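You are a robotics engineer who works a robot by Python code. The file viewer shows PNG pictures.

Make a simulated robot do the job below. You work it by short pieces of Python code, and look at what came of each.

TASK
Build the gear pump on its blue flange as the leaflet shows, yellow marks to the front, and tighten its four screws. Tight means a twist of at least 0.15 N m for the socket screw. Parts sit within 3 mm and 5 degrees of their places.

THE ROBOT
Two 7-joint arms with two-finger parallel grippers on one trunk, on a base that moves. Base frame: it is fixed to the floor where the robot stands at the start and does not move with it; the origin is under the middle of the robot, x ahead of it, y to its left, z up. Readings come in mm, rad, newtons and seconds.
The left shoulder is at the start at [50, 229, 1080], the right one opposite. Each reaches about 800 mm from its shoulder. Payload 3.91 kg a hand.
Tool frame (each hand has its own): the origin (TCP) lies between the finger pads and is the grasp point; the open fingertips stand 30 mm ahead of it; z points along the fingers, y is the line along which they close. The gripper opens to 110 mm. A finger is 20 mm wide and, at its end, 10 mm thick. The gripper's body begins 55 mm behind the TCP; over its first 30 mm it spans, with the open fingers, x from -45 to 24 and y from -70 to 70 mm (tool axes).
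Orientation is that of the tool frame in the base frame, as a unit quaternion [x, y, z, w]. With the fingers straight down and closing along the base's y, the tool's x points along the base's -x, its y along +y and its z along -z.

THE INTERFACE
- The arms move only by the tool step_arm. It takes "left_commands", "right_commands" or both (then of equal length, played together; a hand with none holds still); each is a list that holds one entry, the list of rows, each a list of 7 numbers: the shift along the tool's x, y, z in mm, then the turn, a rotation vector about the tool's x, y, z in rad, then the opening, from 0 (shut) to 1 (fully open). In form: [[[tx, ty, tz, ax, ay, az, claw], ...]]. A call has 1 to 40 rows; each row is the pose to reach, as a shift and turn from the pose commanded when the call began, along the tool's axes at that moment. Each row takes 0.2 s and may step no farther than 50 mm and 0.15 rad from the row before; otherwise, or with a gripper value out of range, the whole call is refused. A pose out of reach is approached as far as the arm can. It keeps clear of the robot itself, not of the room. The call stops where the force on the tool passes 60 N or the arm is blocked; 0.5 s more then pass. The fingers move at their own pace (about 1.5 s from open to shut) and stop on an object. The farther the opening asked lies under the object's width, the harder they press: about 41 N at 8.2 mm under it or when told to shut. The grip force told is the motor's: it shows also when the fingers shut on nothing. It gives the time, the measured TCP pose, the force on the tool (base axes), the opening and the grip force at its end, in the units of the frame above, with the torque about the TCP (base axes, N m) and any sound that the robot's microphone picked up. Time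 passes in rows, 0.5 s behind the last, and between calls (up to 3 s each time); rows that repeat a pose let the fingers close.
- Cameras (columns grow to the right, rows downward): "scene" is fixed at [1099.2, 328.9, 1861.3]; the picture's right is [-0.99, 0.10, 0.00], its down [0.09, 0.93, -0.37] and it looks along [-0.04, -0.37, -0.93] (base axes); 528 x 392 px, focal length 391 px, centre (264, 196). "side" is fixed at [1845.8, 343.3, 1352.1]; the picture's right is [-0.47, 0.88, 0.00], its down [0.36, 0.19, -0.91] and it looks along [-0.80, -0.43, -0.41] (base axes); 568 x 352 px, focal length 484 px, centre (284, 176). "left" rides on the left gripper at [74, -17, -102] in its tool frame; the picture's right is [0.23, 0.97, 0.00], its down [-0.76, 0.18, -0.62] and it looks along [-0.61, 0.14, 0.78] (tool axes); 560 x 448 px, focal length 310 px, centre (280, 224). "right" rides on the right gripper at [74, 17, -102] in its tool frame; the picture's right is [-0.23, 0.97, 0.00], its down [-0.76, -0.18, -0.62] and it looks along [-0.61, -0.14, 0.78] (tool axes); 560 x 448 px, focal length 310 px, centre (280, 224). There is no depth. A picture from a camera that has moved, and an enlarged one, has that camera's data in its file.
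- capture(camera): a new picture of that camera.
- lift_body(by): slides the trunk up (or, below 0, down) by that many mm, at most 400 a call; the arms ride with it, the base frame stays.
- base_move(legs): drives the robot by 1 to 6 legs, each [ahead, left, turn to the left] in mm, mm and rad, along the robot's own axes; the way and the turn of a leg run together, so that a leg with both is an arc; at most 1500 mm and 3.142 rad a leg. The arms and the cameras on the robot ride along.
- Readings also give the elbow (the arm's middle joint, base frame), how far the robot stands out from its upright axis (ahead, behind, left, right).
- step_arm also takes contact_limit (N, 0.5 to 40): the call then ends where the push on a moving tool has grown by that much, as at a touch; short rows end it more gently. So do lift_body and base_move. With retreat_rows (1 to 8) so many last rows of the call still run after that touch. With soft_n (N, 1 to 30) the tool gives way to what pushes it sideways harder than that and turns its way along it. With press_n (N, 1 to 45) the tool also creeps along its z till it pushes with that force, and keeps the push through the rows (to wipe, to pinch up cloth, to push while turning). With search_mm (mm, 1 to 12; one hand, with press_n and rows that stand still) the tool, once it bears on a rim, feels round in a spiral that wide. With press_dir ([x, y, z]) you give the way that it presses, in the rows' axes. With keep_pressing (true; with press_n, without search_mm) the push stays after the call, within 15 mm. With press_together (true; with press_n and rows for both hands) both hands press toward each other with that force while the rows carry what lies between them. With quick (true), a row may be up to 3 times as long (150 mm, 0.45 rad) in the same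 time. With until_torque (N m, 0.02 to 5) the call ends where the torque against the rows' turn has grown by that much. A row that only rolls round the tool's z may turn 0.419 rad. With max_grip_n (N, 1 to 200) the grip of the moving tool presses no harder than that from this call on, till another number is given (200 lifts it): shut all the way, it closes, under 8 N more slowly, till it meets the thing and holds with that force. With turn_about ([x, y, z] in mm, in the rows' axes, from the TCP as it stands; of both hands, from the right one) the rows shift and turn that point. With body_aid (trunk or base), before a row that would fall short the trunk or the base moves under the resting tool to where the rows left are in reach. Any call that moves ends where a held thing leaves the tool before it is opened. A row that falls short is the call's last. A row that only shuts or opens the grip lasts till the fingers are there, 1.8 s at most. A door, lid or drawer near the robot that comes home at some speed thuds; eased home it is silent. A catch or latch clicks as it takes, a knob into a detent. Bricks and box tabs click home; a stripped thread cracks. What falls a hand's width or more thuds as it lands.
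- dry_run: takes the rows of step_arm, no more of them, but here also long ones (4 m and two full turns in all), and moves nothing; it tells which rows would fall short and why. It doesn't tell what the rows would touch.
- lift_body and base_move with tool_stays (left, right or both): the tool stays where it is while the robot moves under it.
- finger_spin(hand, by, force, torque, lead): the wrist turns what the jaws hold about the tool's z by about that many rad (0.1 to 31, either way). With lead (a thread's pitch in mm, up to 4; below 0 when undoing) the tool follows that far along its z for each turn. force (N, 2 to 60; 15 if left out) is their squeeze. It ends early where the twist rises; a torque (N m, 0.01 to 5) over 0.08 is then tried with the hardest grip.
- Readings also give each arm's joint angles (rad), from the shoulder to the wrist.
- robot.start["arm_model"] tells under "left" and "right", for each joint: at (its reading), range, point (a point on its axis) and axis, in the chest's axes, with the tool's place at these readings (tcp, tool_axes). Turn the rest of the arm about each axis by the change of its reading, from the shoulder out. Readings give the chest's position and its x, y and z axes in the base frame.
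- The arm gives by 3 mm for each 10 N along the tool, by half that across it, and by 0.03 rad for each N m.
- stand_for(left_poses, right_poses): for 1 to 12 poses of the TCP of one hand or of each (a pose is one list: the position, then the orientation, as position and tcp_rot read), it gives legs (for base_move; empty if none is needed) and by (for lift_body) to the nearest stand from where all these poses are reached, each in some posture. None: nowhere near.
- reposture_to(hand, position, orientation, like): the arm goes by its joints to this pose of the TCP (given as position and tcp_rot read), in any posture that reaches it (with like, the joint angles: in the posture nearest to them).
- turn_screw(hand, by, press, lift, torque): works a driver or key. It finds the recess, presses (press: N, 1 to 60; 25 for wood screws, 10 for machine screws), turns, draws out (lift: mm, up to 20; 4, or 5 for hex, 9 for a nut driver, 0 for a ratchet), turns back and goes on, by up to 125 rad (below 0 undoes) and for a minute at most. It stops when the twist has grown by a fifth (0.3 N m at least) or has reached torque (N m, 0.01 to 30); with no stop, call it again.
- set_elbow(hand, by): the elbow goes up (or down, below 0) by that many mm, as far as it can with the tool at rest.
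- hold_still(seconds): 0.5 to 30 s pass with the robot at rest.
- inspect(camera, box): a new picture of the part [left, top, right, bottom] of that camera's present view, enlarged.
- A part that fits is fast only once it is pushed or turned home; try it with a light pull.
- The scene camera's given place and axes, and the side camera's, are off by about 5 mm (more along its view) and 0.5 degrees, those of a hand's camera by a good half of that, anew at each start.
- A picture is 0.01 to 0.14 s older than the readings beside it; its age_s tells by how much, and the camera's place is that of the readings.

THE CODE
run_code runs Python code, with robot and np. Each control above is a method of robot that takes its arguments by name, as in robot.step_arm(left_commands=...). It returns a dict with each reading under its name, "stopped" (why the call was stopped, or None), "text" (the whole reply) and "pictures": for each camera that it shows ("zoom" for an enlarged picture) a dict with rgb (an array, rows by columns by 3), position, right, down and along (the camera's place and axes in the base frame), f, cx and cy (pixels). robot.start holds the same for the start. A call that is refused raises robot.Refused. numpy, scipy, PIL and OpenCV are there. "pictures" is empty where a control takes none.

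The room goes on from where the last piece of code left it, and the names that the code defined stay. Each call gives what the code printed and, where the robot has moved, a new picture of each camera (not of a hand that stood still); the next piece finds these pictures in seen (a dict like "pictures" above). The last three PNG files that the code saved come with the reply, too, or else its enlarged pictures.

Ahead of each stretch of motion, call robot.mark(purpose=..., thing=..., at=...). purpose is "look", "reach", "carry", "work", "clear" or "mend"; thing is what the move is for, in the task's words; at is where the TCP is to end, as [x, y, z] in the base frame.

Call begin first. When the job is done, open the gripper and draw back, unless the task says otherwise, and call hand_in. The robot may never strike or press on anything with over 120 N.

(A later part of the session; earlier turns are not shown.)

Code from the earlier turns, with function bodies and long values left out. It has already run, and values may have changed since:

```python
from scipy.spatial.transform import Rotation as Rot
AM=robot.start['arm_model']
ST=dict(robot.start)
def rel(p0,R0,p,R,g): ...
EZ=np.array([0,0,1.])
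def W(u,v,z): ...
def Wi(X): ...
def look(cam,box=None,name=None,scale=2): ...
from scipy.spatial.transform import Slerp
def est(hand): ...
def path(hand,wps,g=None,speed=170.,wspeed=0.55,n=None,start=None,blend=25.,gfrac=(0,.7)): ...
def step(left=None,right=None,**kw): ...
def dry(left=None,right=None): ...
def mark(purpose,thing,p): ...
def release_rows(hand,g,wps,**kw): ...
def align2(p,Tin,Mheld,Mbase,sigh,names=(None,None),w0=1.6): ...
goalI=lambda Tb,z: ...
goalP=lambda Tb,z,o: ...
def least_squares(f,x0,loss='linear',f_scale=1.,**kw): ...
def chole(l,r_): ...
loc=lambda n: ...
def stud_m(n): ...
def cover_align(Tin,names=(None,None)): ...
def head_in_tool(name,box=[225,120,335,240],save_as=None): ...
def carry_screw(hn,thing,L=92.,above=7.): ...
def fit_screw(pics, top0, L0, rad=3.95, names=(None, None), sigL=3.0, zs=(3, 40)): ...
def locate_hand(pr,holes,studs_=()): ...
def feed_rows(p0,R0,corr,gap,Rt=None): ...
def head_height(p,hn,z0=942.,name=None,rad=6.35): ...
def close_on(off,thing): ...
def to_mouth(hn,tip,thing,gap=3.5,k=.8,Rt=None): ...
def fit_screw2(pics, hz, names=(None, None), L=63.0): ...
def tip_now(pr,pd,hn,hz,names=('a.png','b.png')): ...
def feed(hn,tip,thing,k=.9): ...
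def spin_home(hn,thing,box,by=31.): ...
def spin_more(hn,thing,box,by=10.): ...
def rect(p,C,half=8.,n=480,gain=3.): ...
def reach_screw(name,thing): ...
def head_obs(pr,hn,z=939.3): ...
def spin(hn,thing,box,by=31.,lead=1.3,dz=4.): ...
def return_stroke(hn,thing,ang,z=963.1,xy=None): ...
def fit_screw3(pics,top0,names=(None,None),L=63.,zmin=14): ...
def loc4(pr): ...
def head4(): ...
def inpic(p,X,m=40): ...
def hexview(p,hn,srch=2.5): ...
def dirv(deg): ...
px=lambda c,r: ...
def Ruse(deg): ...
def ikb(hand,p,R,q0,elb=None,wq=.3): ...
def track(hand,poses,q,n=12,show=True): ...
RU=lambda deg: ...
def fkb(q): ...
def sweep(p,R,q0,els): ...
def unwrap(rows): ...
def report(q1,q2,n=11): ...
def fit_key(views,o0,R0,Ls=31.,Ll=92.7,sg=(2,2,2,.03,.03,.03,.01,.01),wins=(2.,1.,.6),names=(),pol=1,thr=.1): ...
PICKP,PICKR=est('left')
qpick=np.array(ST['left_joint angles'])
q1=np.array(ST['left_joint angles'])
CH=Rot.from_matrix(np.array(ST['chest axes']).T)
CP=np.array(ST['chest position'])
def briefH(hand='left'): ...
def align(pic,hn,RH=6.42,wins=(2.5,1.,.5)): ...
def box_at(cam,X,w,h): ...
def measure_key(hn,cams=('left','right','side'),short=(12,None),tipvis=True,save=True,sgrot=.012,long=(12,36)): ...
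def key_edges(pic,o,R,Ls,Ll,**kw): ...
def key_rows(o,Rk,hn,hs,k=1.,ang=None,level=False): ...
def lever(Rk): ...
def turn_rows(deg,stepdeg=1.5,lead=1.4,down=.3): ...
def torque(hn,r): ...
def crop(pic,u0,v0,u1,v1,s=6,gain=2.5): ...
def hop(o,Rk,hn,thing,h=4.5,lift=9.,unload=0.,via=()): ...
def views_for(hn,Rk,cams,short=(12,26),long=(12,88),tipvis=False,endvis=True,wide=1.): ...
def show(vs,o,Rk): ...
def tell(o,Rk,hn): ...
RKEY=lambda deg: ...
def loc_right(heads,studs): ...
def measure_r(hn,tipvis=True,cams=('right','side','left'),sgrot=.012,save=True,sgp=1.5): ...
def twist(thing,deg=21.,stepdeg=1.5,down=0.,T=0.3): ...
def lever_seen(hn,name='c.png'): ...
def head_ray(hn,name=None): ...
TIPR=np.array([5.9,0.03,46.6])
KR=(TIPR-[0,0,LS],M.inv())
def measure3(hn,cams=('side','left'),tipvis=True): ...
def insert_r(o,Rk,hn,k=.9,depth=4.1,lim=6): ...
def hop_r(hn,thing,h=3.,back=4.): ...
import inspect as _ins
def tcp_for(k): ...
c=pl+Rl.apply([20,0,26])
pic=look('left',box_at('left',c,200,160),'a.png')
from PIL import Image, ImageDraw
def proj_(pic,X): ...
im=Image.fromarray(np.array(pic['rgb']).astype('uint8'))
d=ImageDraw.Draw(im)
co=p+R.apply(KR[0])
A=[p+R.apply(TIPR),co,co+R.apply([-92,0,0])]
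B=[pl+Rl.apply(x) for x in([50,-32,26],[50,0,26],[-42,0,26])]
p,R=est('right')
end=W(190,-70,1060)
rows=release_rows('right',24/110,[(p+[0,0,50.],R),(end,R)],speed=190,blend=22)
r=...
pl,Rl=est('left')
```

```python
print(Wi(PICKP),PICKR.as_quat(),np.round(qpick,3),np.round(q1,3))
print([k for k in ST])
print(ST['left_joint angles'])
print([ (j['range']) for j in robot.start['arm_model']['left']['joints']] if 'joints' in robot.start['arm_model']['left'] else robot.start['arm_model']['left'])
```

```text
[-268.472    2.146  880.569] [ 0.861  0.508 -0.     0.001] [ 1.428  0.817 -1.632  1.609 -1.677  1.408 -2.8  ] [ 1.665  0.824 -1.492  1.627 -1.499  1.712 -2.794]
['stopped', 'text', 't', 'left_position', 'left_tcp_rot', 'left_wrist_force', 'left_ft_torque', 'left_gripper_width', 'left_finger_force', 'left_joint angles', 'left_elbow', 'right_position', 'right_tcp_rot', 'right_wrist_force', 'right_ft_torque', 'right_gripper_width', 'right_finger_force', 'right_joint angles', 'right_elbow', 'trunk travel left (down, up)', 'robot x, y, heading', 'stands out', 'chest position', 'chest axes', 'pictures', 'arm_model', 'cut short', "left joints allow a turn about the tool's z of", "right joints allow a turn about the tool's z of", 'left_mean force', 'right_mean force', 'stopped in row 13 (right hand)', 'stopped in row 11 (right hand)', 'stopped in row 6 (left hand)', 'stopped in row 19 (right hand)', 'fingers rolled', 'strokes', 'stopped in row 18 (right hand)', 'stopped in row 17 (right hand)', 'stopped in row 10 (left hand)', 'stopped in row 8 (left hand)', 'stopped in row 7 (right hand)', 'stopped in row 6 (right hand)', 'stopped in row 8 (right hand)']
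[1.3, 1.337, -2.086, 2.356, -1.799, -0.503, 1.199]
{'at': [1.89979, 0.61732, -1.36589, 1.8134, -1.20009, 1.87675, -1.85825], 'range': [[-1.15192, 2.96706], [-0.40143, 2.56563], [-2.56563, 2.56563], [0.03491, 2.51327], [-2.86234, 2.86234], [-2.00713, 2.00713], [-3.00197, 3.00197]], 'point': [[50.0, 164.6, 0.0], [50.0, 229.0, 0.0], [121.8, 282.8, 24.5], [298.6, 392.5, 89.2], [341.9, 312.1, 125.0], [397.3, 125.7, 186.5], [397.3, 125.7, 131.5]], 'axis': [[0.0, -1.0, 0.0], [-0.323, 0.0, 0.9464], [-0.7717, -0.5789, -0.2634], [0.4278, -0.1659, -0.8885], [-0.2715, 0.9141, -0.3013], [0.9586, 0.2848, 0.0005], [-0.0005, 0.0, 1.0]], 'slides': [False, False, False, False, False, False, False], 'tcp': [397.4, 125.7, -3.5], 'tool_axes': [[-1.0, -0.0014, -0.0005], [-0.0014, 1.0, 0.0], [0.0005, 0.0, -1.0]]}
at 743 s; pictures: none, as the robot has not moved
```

```python
print(CP, ST['chest position'], ST['chest axes'], CH.as_matrix())
CP=np.array(ST['chest position'],float)
q0=np.array(ST['left_joint angles'])
print('fk check',Wi(fkb(q0)[0]),Wi(est('left')[0]))
rng=np.random.default_rng(0); lo,hi=np.array(AM['left']['range']).T
for dy in(0,-12):
    Rt=Rot.from_rotvec(np.radians(dy)*EZ)*PICKR; sols=[]
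    for i in range(60):
        qs=q0.copy(); qs[4:]=rng.uniform(lo[4:],hi[4:]); qs[:4]+=rng.normal(0,.4,4)
        q,e,el,wr=ikb('left',PICKP+[0,0,110],Rt,qs,wq=.05)
        if e<1: sols.append((np.abs(q-q0).sum(),q,el))
    sols.sort(key=lambda s:s[0]); print('dyaw',dy)
    for s in sols[:10]: print('  %.2f'%s[0],s[1].round(2),s[2].round(0))
pl,Rl=est('left')
print('cartesian')
sl=Slerp([0,1],Rot.concatenate([Rl,PICKR])); print((Rl.inv()*PICKR).magnitude())
track('left',[(pl+(PICKP+[0,0,100]-pl)*t,sl(t)) for t in np.linspace(0,1,11)],q0,n=4)
rows=path('left',[(PICKP+[0,0,100],PICKR)])
print(robot.dry_run(left_commands=[rows])['text'])
```

```text
[1204.4  512.6 1153.7] [1203.4, 512.2, 1155.8] [[-0.0438, -0.999, 0.0], [0.999, -0.0438, 0.0], [0.0, 0.0, 1.0]] [[-0.044  0.999  0.   ]
 [-0.999 -0.044  0.   ]
 [ 0.     0.     1.   ]]
fk check [-125.937 -118.909  975.486] [-125.956 -118.778  975.537]
dyaw 0
  7.36 [ 1.9   0.8  -1.95  1.64  1.78 -1.42  0.32] [-413. -258. 1222.]
  7.36 [ 1.94  0.79 -2.01  1.64  1.82 -1.39  0.31] [-411. -258. 1231.]
  7.36 [ 1.89  0.8  -1.93  1.64  1.78 -1.43  0.32] [-414. -258. 1220.]
  7.36 [ 1.88  0.8  -1.93  1.64  1.78 -1.43  0.32] [-414. -258. 1220.]
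  7.36 [ 1.95  0.78 -2.03  1.64  1.83 -1.37  0.31] [-410. -258. 1234.]
  7.36 [ 1.87  0.81 -1.91  1.64  1.77 -1.44  0.33] [-415. -258. 1217.]
  7.36 [ 1.82  0.82 -1.85  1.64  1.74 -1.47  0.33] [-417. -258. 1207.]
  7.36 [ 1.82  0.82 -1.85  1.64  1.74 -1.47  0.33] [-417. -258. 1207.]
  7.37 [ 1.82  0.82 -1.84  1.64  1.73 -1.48  0.33] [-417. -258. 1206.]
  7.38 [ 1.75  0.83 -1.75  1.64  1.69 -1.52  0.34] [-419. -258. 1193.]
dyaw -12
  7.57 [ 1.93  0.79 -2.    1.64  1.81 -1.39  0.11] [-411. -258. 1230.]
  7.57 [ 1.86  0.81 -1.9   1.64  1.76 -1.44  0.12] [-415. -258. 1215.]
  7.57 [ 1.98  0.77 -2.07  1.64  1.85 -1.35  0.1 ] [-407. -258. 1240.]
  7.57 [ 1.98  0.77 -2.07  1.64  1.85 -1.35  0.1 ] [-407. -258. 1240.]
  7.57 [ 1.83  0.82 -1.86  1.64  1.74 -1.46  0.12] [-416. -258. 1209.]
  7.57 [ 1.82  0.82 -1.84  1.64  1.73 -1.47  0.12] [-417. -258. 1207.]
  7.58 [ 1.81  0.82 -1.83  1.64  1.73 -1.48  0.12] [-417. -258. 1205.]
  7.59 [ 1.77  0.83 -1.76  1.64  1.7  -1.51  0.13] [-419. -258. 1196.]
  7.59 [ 1.77  0.83 -1.76  1.64  1.7  -1.51  0.13] [-419. -258. 1196.]
  7.59 [ 1.74  0.83 -1.72  1.64  1.68 -1.53  0.13] [-419. -258. 1189.]
cartesian
2.4224475870174755
   [-140. -107.  976.] q [ 1.33  1.36 -2.07  2.43 -1.29 -0.47  0.91] err 0.0 elbow [-472. -417. 1127.] wrist [-253. -258.  996.]
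   [-154.  -95.  977.] q [ 1.45  1.36 -2.11  2.49 -0.74 -0.52  0.62] err 0.0 elbow [-472. -413. 1136.] wrist [-243. -257. 1020.]
   [-169.  -83.  977.] q [ 1.96  1.21 -2.56  2.5  -0.43 -0.67  0.71] err 4.1 elbow [-467. -375. 1186.] wrist [-237. -244. 1043.]
   [-183.  -70.  978.] q [ 2.09  1.13 -2.56  2.5  -0.01 -0.75  0.68] err 5.0 elbow [-459. -357. 1213.] wrist [-228. -227. 1071.]
   [-197.  -58.  978.] q [ 2.21  1.02 -2.56  2.46  0.37 -0.79  0.7 ] err 1.0 elbow [-446. -339. 1246.] wrist [-221. -204. 1098.]
   [-211.  -46.  979.] q [ 2.31  0.9  -2.56  2.37  0.75 -0.76  0.68] err 0.0 elbow [-427. -323. 1278.] wrist [-220. -171. 1121.]
   [-226.  -34.  979.] q [ 2.35  0.8  -2.55  2.23  1.16 -0.75  0.57] err 0.0 elbow [-409. -308. 1301.] wrist [-224. -133. 1142.]
   [-240.  -22.  980.] q [ 2.33  0.74 -2.51  2.06  1.54 -0.82  0.41] err 0.0 elbow [-398. -293. 1306.] wrist [-233.  -90. 1157.]
   [-254.  -10.  980.] q [ 2.25  0.7  -2.45  1.87  1.83 -0.97  0.29] err 0.0 elbow [-390. -274. 1299.] wrist [-248.  -44. 1167.]
   [-268.    2.  981.] q [ 2.17  0.65 -2.4   1.64  2.05 -1.14  0.23] err 0.0 elbow [-381. -252. 1287.] wrist [-268.    2. 1171.]
left hand would fall short: row 8, 9, 10 (row 8: joint 4 at its end (1 is at the shoulder); short by 3.0 mm and 0.052 rad; another posture of the arm reaches the last pose; with body_aid the robot looks for a place from which the rows are in reach)
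at 743 s; pictures: scene, side
```

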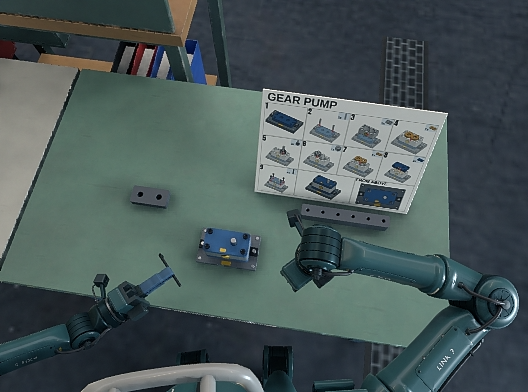

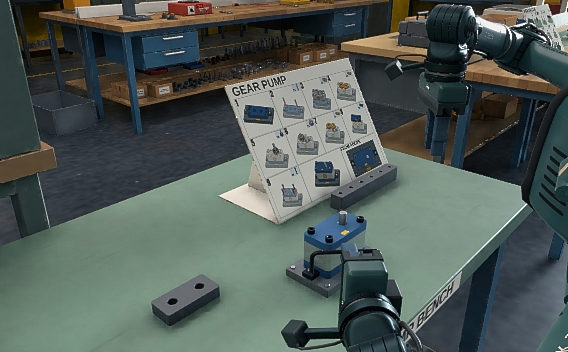

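```python
pl,Rl=est('left'); sl=Slerp([0,1],Rot.concatenate([Rl,PICKR]))
KL=[np.array(x,float) for x in([50.3,-32,26.3],[50.3,0,26.3],[-42,0,26.3])]
def clear_report(rows,p0,R0):
    for w in rows[::2]+[rows[-1]]:
        p=p0+R0.apply(w[:3]); R=R0*Rot.from_rotvec(w[3:6])
        B=np.array([Wi(p+R.apply([x,y,z])) for x in(-45,24) for y in(-70,70) for z in(-55,-85)])
        print('tcp',Wi(p).round(0),'key',[Wi(p+R.apply(k)).round(0).tolist() for k in(KL[0],KL[2])],'cam',Wi(p+R.apply([74,-17,-102])).round(0),'body low',B[B[:,2].argmin()].round(0))
best=None
for mid,t in(((-185,-35,972),.33),((-190,-20,968),.35),((-190,-15,960),.4)):
    wps=[(W(*mid),sl(t)),(PICKP+[0,0,62],sl(.93)),(PICKP+[0,0,14],PICKR)]
    rows=path('left',wps,speed=150,wspeed=.5,blend=60)
    txt=robot.dry_run(left_commands=[rows])['text']; print(mid,len(rows),txt)
    if best is None and 'every row' in txt: best=(wps,rows)
if best:
    clear_report(best[1],pl,Rl)
    q=q0.copy()
    for w in best[1]:
        q,e,el,wr=ikb('left',pl+Rl.apply(w[:3]),Rl*Rot.from_rotvec(w[3:6]),q); print(q.round(2),'%.1f'%e,el.round(0))
```

```text
(-185, -35, 972) 27 every row is in reach
(-190, -20, 968) 27 every row is in reach
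(-190, -15, 960) 27 every row is in reach
tcp [-127. -117.  975.] key [[-145.0, -63.0, 942.0], [-79.0, -127.0, 976.0]] cam [-252. -138.  959.] body low [-183. -141.  906.]
tcp [-139. -101.  975.] key [[-160.0, -53.0, 935.0], [-90.0, -106.0, 977.0]] cam [-260. -136.  957.] body low [-189. -137.  907.]
tcp [-153.  -80.  974.] key [[-179.0, -42.0, 928.0], [-104.0, -78.0, 979.0]] cam [-268. -133.  958.] body low [-195. -132.  911.]
tcp [-168.  -59.  973.] key [[-196.0, -32.0, 921.0], [-120.0, -51.0, 979.0]] cam [-274. -129.  962.] body low [-200. -125.  917.]
tcp [-182.  -41.  972.] key [[-210.0, -25.0, 915.0], [-135.0, -26.0, 978.0]] cam [-277. -125.  968.] body low [-203. -118.  925.]
tcp [-194.  -31.  969.] key [[-222.0, -27.0, 910.0], [-151.0, -8.0, 974.0]] cam [-278. -126.  974.] body low [-203. -115.  933.]
tcp [-206.  -26.  965.] key [[-231.0, -34.0, 905.0], [-165.0, 3.0, 968.0]] cam [-277. -130.  982.] body low [-202. -115.  941.]
tcp [-217.  -21.  961.] key [[-238.0, -40.0, 902.0], [-181.0, 13.0, 961.0]] cam [-275. -130.  990.] body low [-201. -111.  950.]
tcp [-229.  -16.  957.] key [[-244.0, -46.0, 901.0], [-197.0, 22.0, 953.0]] cam [-274. -126. 1000.] body low [-200. -103.  960.]
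tcp [-240.  -11.  953.] key [[-249.0, -50.0, 901.0], [-213.0, 30.0, 944.0]] cam [-273. -119. 1010.] body low [-201.  -92.  970.]
tcp [-251.   -6.  949.] key [[-252.0, -52.0, 903.0], [-230.0, 37.0, 935.0]] cam [-273. -108. 1021.] body low [-203.  -78.  979.]
tcp [-263.   -0.  945.] key [[-256.0, -53.0, 907.0], [-246.0, 42.0, 926.0]] cam [-275.  -94. 1030.] body low [-207.  -61.  986.]
tcp [-268.    2.  917.] key [[-253.0, -54.0, 887.0], [-256.0, 44.0, 893.0]] cam [-273.  -80. 1014.] body low [-208.  -45.  968.]
tcp [-268.    2.  895.] key [[-250.0, -54.0, 868.0], [-258.0, 43.0, 868.0]] cam [-270.  -74.  996.] body low [-207.  -39.  949.]
tcp [-268.    2.  895.] key [[-250.0, -54.0, 868.0], [-258.0, 43.0, 868.0]] cam [-270.  -74.  996.] body low [-207.  -39.  949.]
[ 1.3   1.34 -2.08  2.36 -1.76 -0.5   1.18] 0.0 [-471. -411. 1123.]
[ 1.3   1.34 -2.07  2.37 -1.65 -0.48  1.13] 0.0 [-471. -411. 1123.]
[ 1.32  1.34 -2.06  2.38 -1.45 -0.46  1.03] 0.0 [-471. -410. 1125.]
[ 1.36  1.34 -2.06  2.39 -1.22 -0.46  0.91] 0.0 [-471. -408. 1128.]
[ 1.42  1.32 -2.09  2.4  -0.99 -0.47  0.8 ] 0.0 [-471. -403. 1132.]
[ 1.49  1.3  -2.12  2.4  -0.77 -0.49  0.7 ] 0.0 [-471. -396. 1138.]
[ 1.57  1.28 -2.15  2.4  -0.56 -0.52  0.62] 0.0 [-470. -387. 1145.]
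[ 1.65  1.25 -2.19  2.39 -0.37 -0.56  0.57] 0.0 [-469. -378. 1153.]
[ 1.71  1.22 -2.21  2.38 -0.2  -0.6   0.54] 0.0 [-467. -369. 1161.]
[ 1.77  1.19 -2.23  2.38 -0.04 -0.64  0.51] 0.0 [-465. -361. 1170.]
[ 1.83  1.16 -2.25  2.37  0.11 -0.68  0.5 ] 0.0 [-463. -353. 1179.]
[ 1.87  1.13 -2.26  2.36  0.25 -0.72  0.49] 0.0 [-460. -346. 1187.]
[ 1.91  1.1  -2.27  2.34  0.38 -0.75  0.49] 0.0 [-457. -339. 1196.]
[ 1.95  1.07 -2.27  2.31  0.52 -0.78  0.49] 0.0 [-454. -332. 1204.]
[ 1.98  1.04 -2.27  2.28  0.65 -0.81  0.48] 0.0 [-450. -325. 1212.]
[ 2.    1.01 -2.27  2.25  0.78 -0.83  0.47] 0.0 [-446. -318. 1219.]
[ 2.02  0.98 -2.27  2.2   0.92 -0.85  0.46] 0.0 [-441. -311. 1225.]
[ 2.03  0.95 -2.26  2.16  1.04 -0.88  0.44] 0.0 [-437. -305. 1230.]
[ 2.03  0.92 -2.26  2.1   1.17 -0.91  0.42] 0.0 [-433. -298. 1234.]
[ 2.03  0.89 -2.25  2.04  1.29 -0.94  0.39] 0.0 [-429. -291. 1237.]
[ 2.02  0.87 -2.23  1.98  1.4  -0.98  0.37] 0.0 [-425. -284. 1238.]
[ 2.01  0.84 -2.22  1.91  1.5  -1.02  0.34] 0.0 [-421. -277. 1238.]
[ 1.99  0.82 -2.21  1.84  1.6  -1.07  0.32] 0.0 [-417. -270. 1236.]
[ 1.96  0.79 -2.2   1.76  1.68 -1.11  0.31] 0.0 [-412. -261. 1233.]
[ 1.91  0.75 -2.2   1.69  1.73 -1.12  0.32] 0.0 [-406. -248. 1223.]
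[ 1.86  0.73 -2.2   1.64  1.76 -1.12  0.32] 0.0 [-402. -240. 1214.]
[ 1.85  0.72 -2.2   1.62  1.77 -1.12  0.32] 0.0 [-400. -237. 1211.]
at 743 s; pictures: scene, side
```

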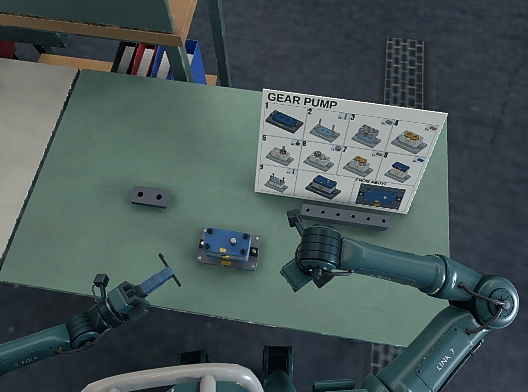

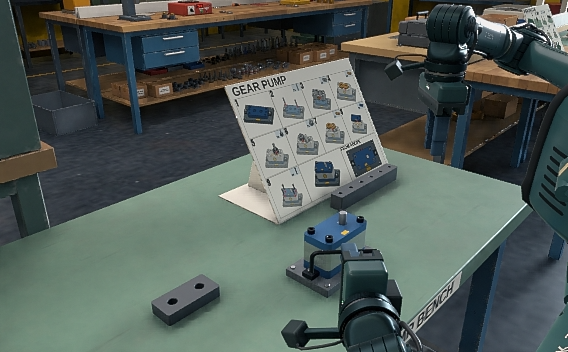

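```python
wps,rows=best
mark('carry','hex key',PICKP+[0,0,14]); r=step(left=rows)
pl,Rl=est('left'); print([Wi(pl+Rl.apply(k)).round(1) for k in KL])
look('side',box_at('side',PICKP-[0,0,15],110,68),'a.png')
```

```text
t 748.9 stopped: None
left uvz [-269.03    1.6   894.7 ] yaw -14.58 lean [0.13 0.45] w 5.8 grip 41.6 F [-0.1  1.1 -0.8] T [0.0, -0.01, 0.02] q [1.815, 0.747, -2.145, 1.627, 1.738, -1.154, 0.33]
  >> left joints allow a turn about the tool's z of: [3.316, -2.793]
[array([-250.7,  -54.9,  868. ]), array([-281.6,  -46.9,  868. ]), array([-258.4,   42.5,  868.7])]
at 749 s; pictures: scene, left, side, a.png
```

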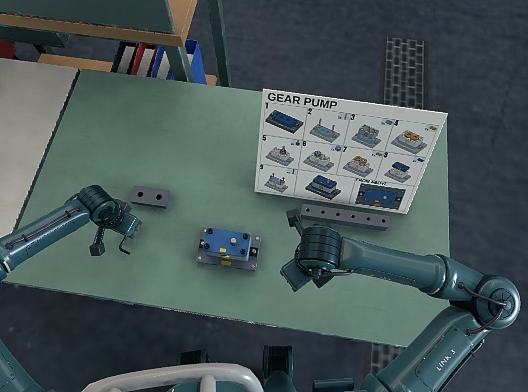

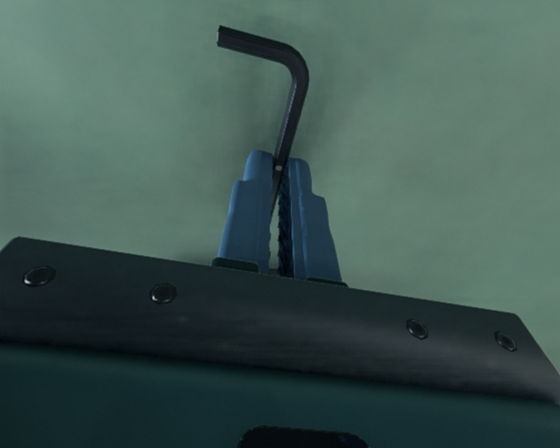

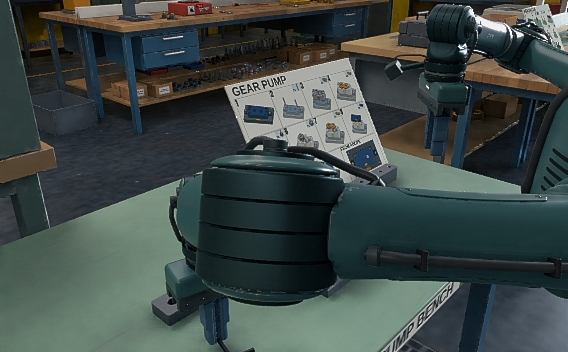

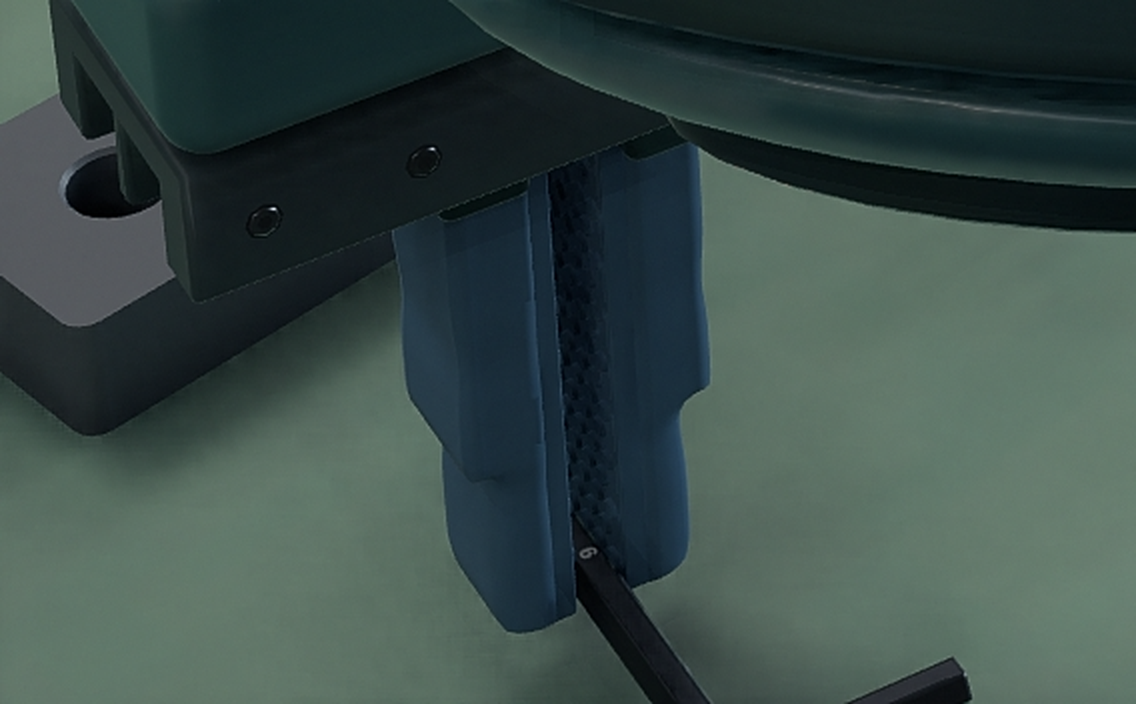

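```python
pl,Rl=est('left')
rows=[rel(pl,Rl,pl+(PICKP-pl)*[1,1,0]*min(1,d/8)-[0,0,d],PICKR,0.) for d in(3,7,10,12,13.2,14.2,15.2)]
mark('carry','hex key',PICKP); r=step(left=rows,contact_limit=3)
```

```text
t 750.4 stopped: None
left uvz [-266.74    2.53  880.1 ] yaw -14.55 lean [-0.36  0.01] w 5.8 grip 41.0 F [-0.4  0.5  0. ] T [0.0, 0.04, 0.01] q [1.782, 0.728, -2.149, 1.607, 1.723, -1.138, 0.337]
  >> left joints allow a turn about the tool's z of: [3.316, -2.793]
at 750 s; pictures: scene, left, side
```

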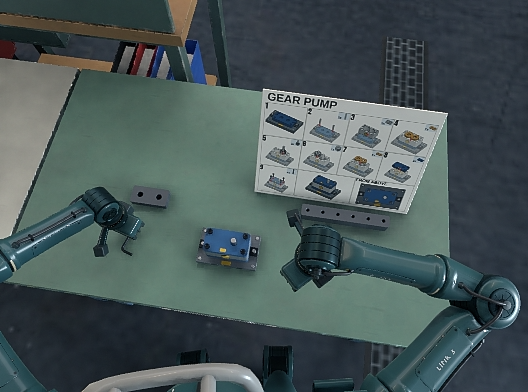

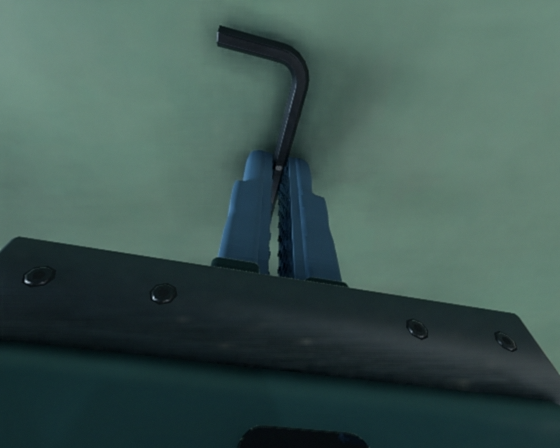

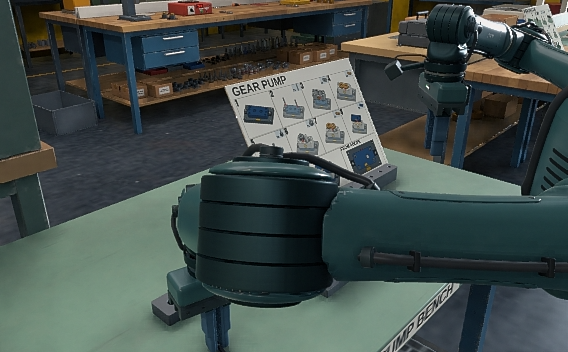

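```python
pl,Rl=est('left')
rows=[[0,0,d,0,0,0,0.] for d in(.8,1.6,2.3,3.)]
mark('carry','hex key',pl-[0,0,2]); r=step(left=rows,contact_limit=2.5)
```

```text
t 751.5 stopped: stopped in row 3 (left hand): the force on the tool changed by as much as was asked; the commanded pose now lies on the row's line, as far along as the tool got
left uvz [-266.74    2.81  880.29] yaw -14.58 lean [-0.4   0.04] w 5.8 grip 41.5 F [-0.7 -0.9  0.3] T [-0.02, 0.0, 0.03] q [1.782, 0.728, -2.147, 1.607, 1.721, -1.14, 0.337]
  >> left joints allow a turn about the tool's z of: [3.316, -2.793]
  >> stopped in row 3 (left hand): the force on the tool changed by as much as was asked; the commanded pose now lies on the row's line, as far along as the tool got
at 752 s; pictures: scene, side
```

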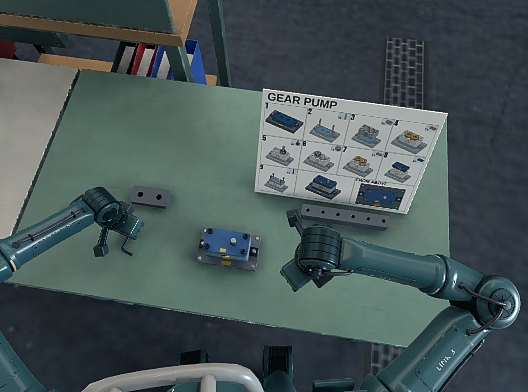

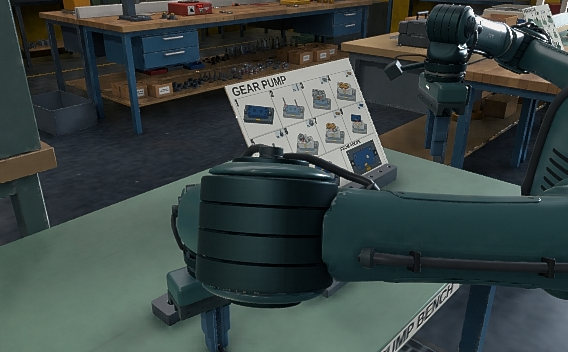

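```python
pl,Rl=est('left')
end=W(-275,-25,1050)
rows=release_rows('left',28/110,[(pl+[0,0,45.],Rl),(end,Rl)],speed=150,blend=22)
if dry(left=rows):
    mark('clear','hex key',end); r=step(left=rows)
look('scene',box_at('scene',W(0,0,900),90,66),'a.png')
look('scene',box_at('scene',W(-268,0,853),120,90),'b.png')
```

```text
dry: every row is in reach
t 754.1 stopped: None
left uvz [-275.92  -23.91 1050.68] yaw -14.57 lean [-0.36  0.1 ] w 27.8 grip 0.0 F [0.5 0.  0.6] T [0.01, -0.01, -0.02] q [2.115, 0.85, -2.033, 1.717, 1.906, -1.489, 0.307]
  >> left joints allow a turn about the tool's z of: [3.316, -2.793]
at 754 s; pictures: scene, left, side, a.png, b.png
```

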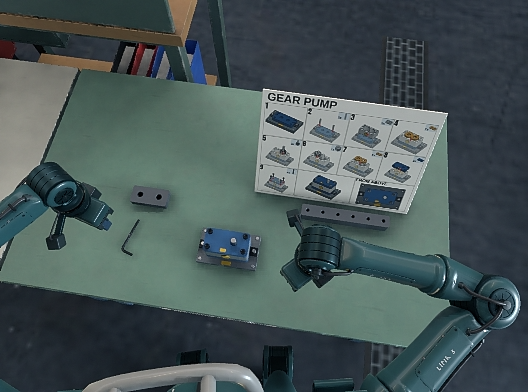

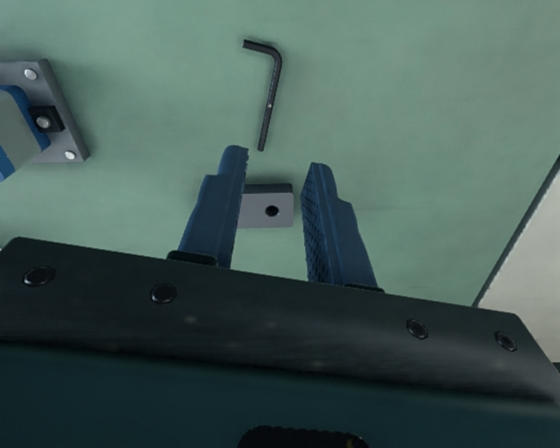

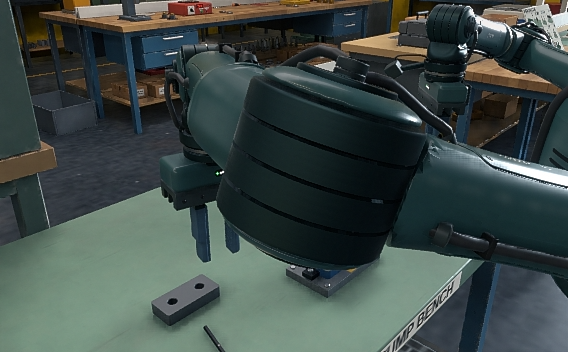

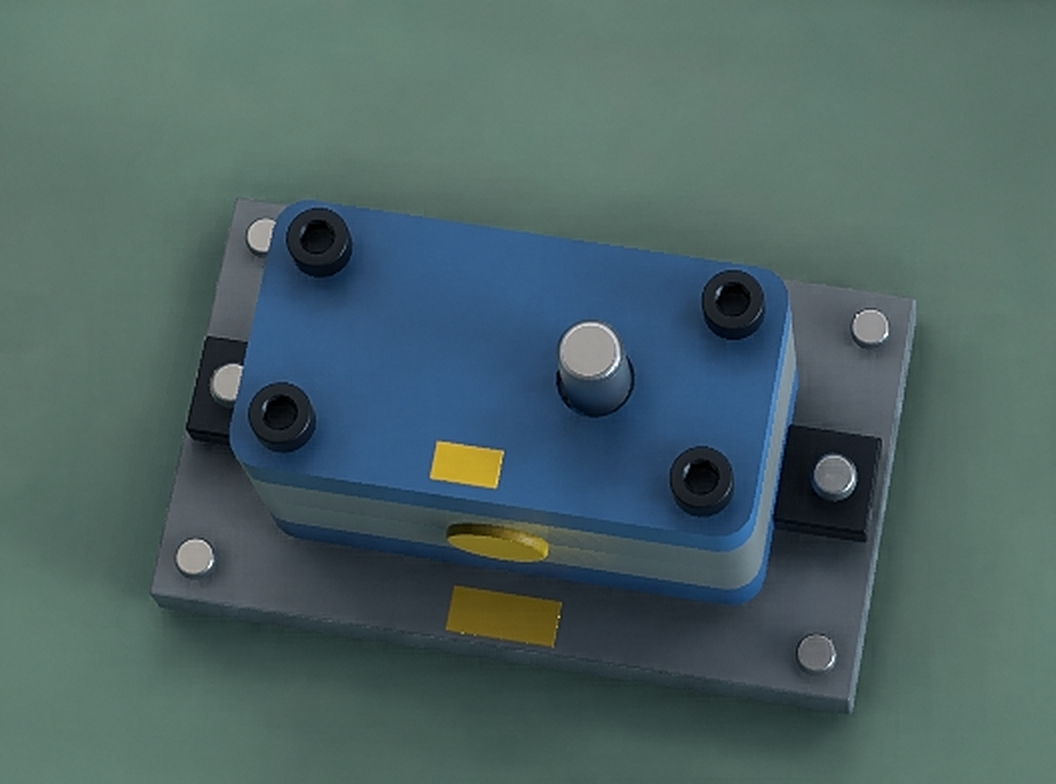

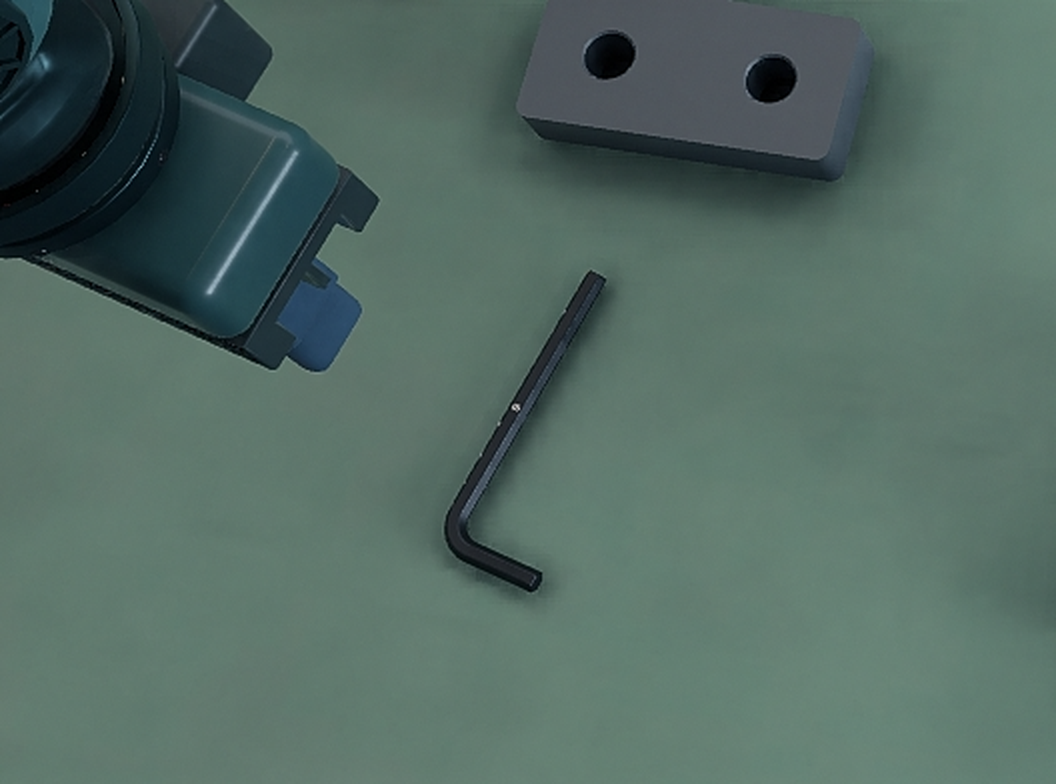

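```python
from PIL import Image
a=np.array(robot.start['pictures']['scene']['rgb']).astype('uint8'); b=np.array(robot.capture(camera='scene')['pictures']['scene']['rgb']).astype('uint8')
Image.fromarray(np.vstack([a[60:350],b[60:350]])).resize((1056,1160),Image.LANCZOS).save('c.png')
look('scene',[252,82,452,218],'a.png')
print(ST['left_gripper_width'],ST['right_gripper_width'],Wi(est('left')[0]),Wi(est('right')[0]))
```

```text
27.8 24.5 [-275.917  -23.906 1050.675] [ 190.889  -68.382 1063.421]
at 754 s; pictures: c.png, a.png
```

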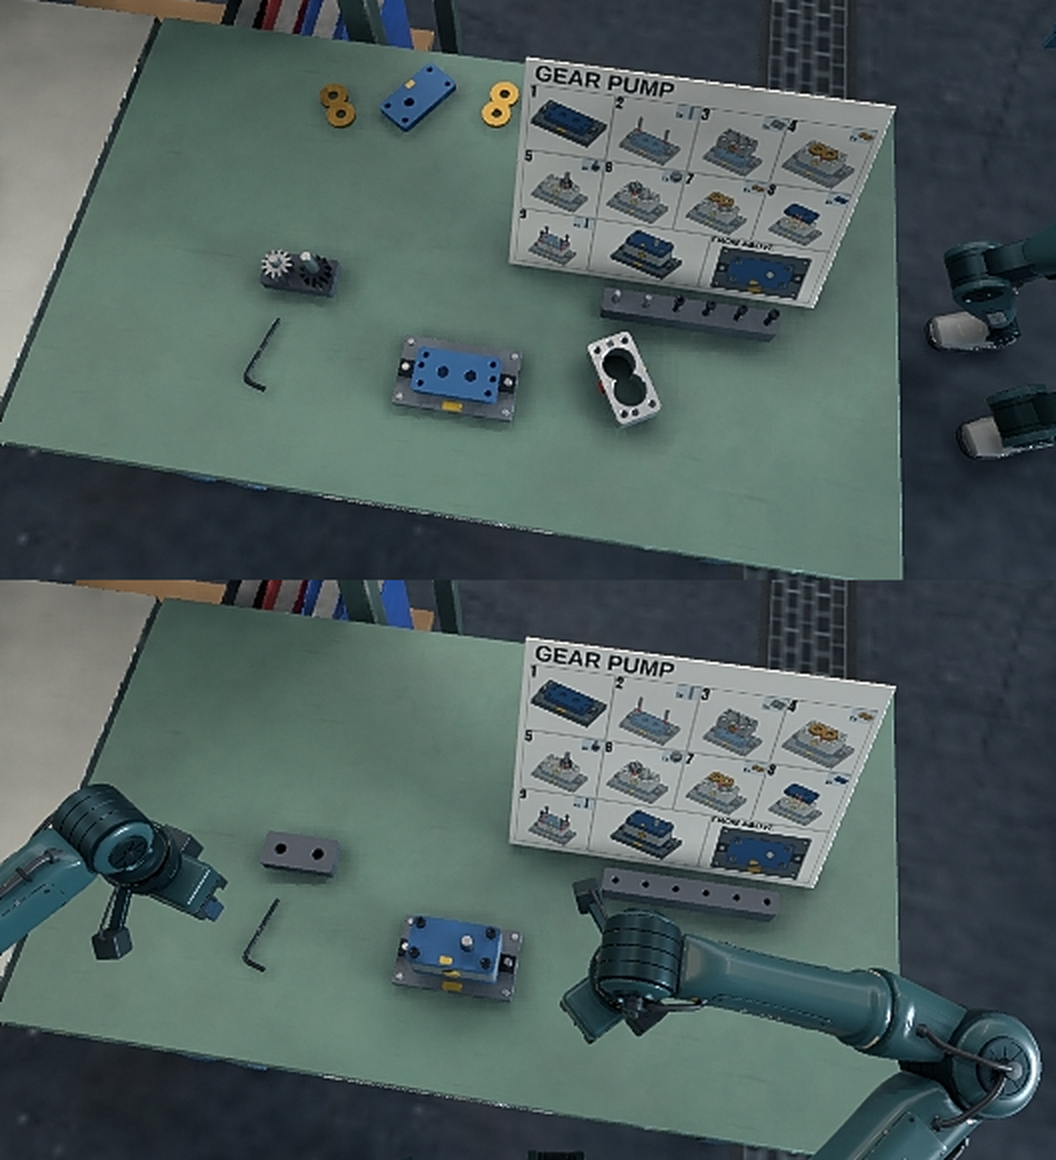

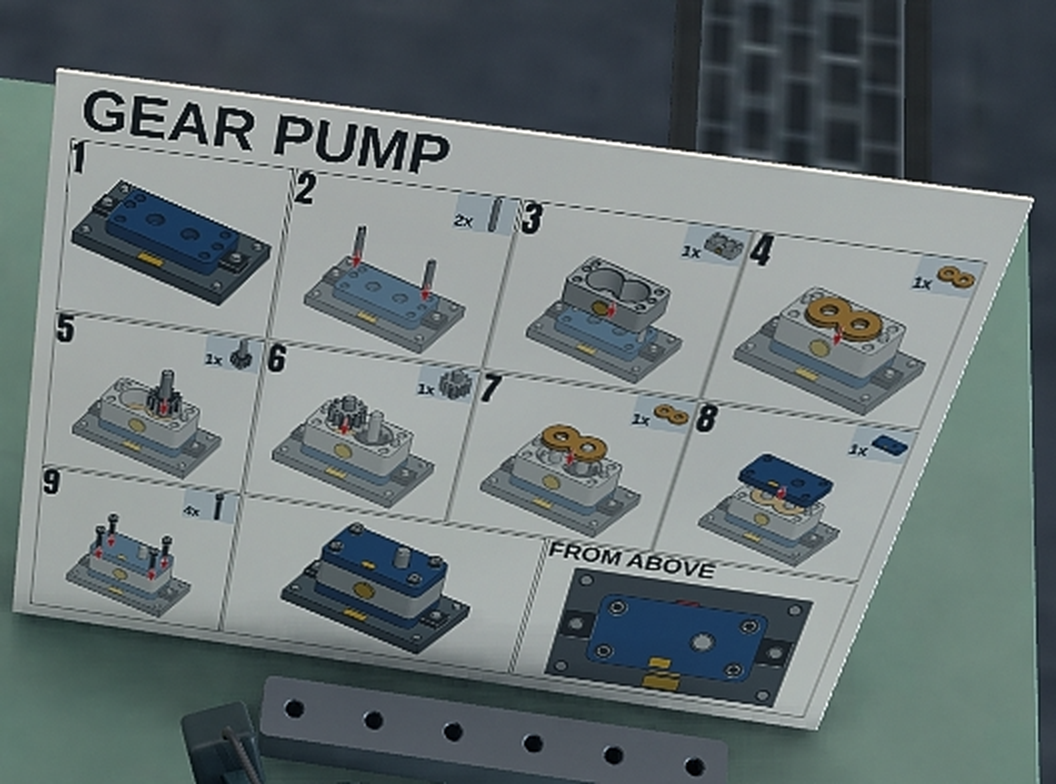

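Request:
hand_in()

```text
Handed in.
```

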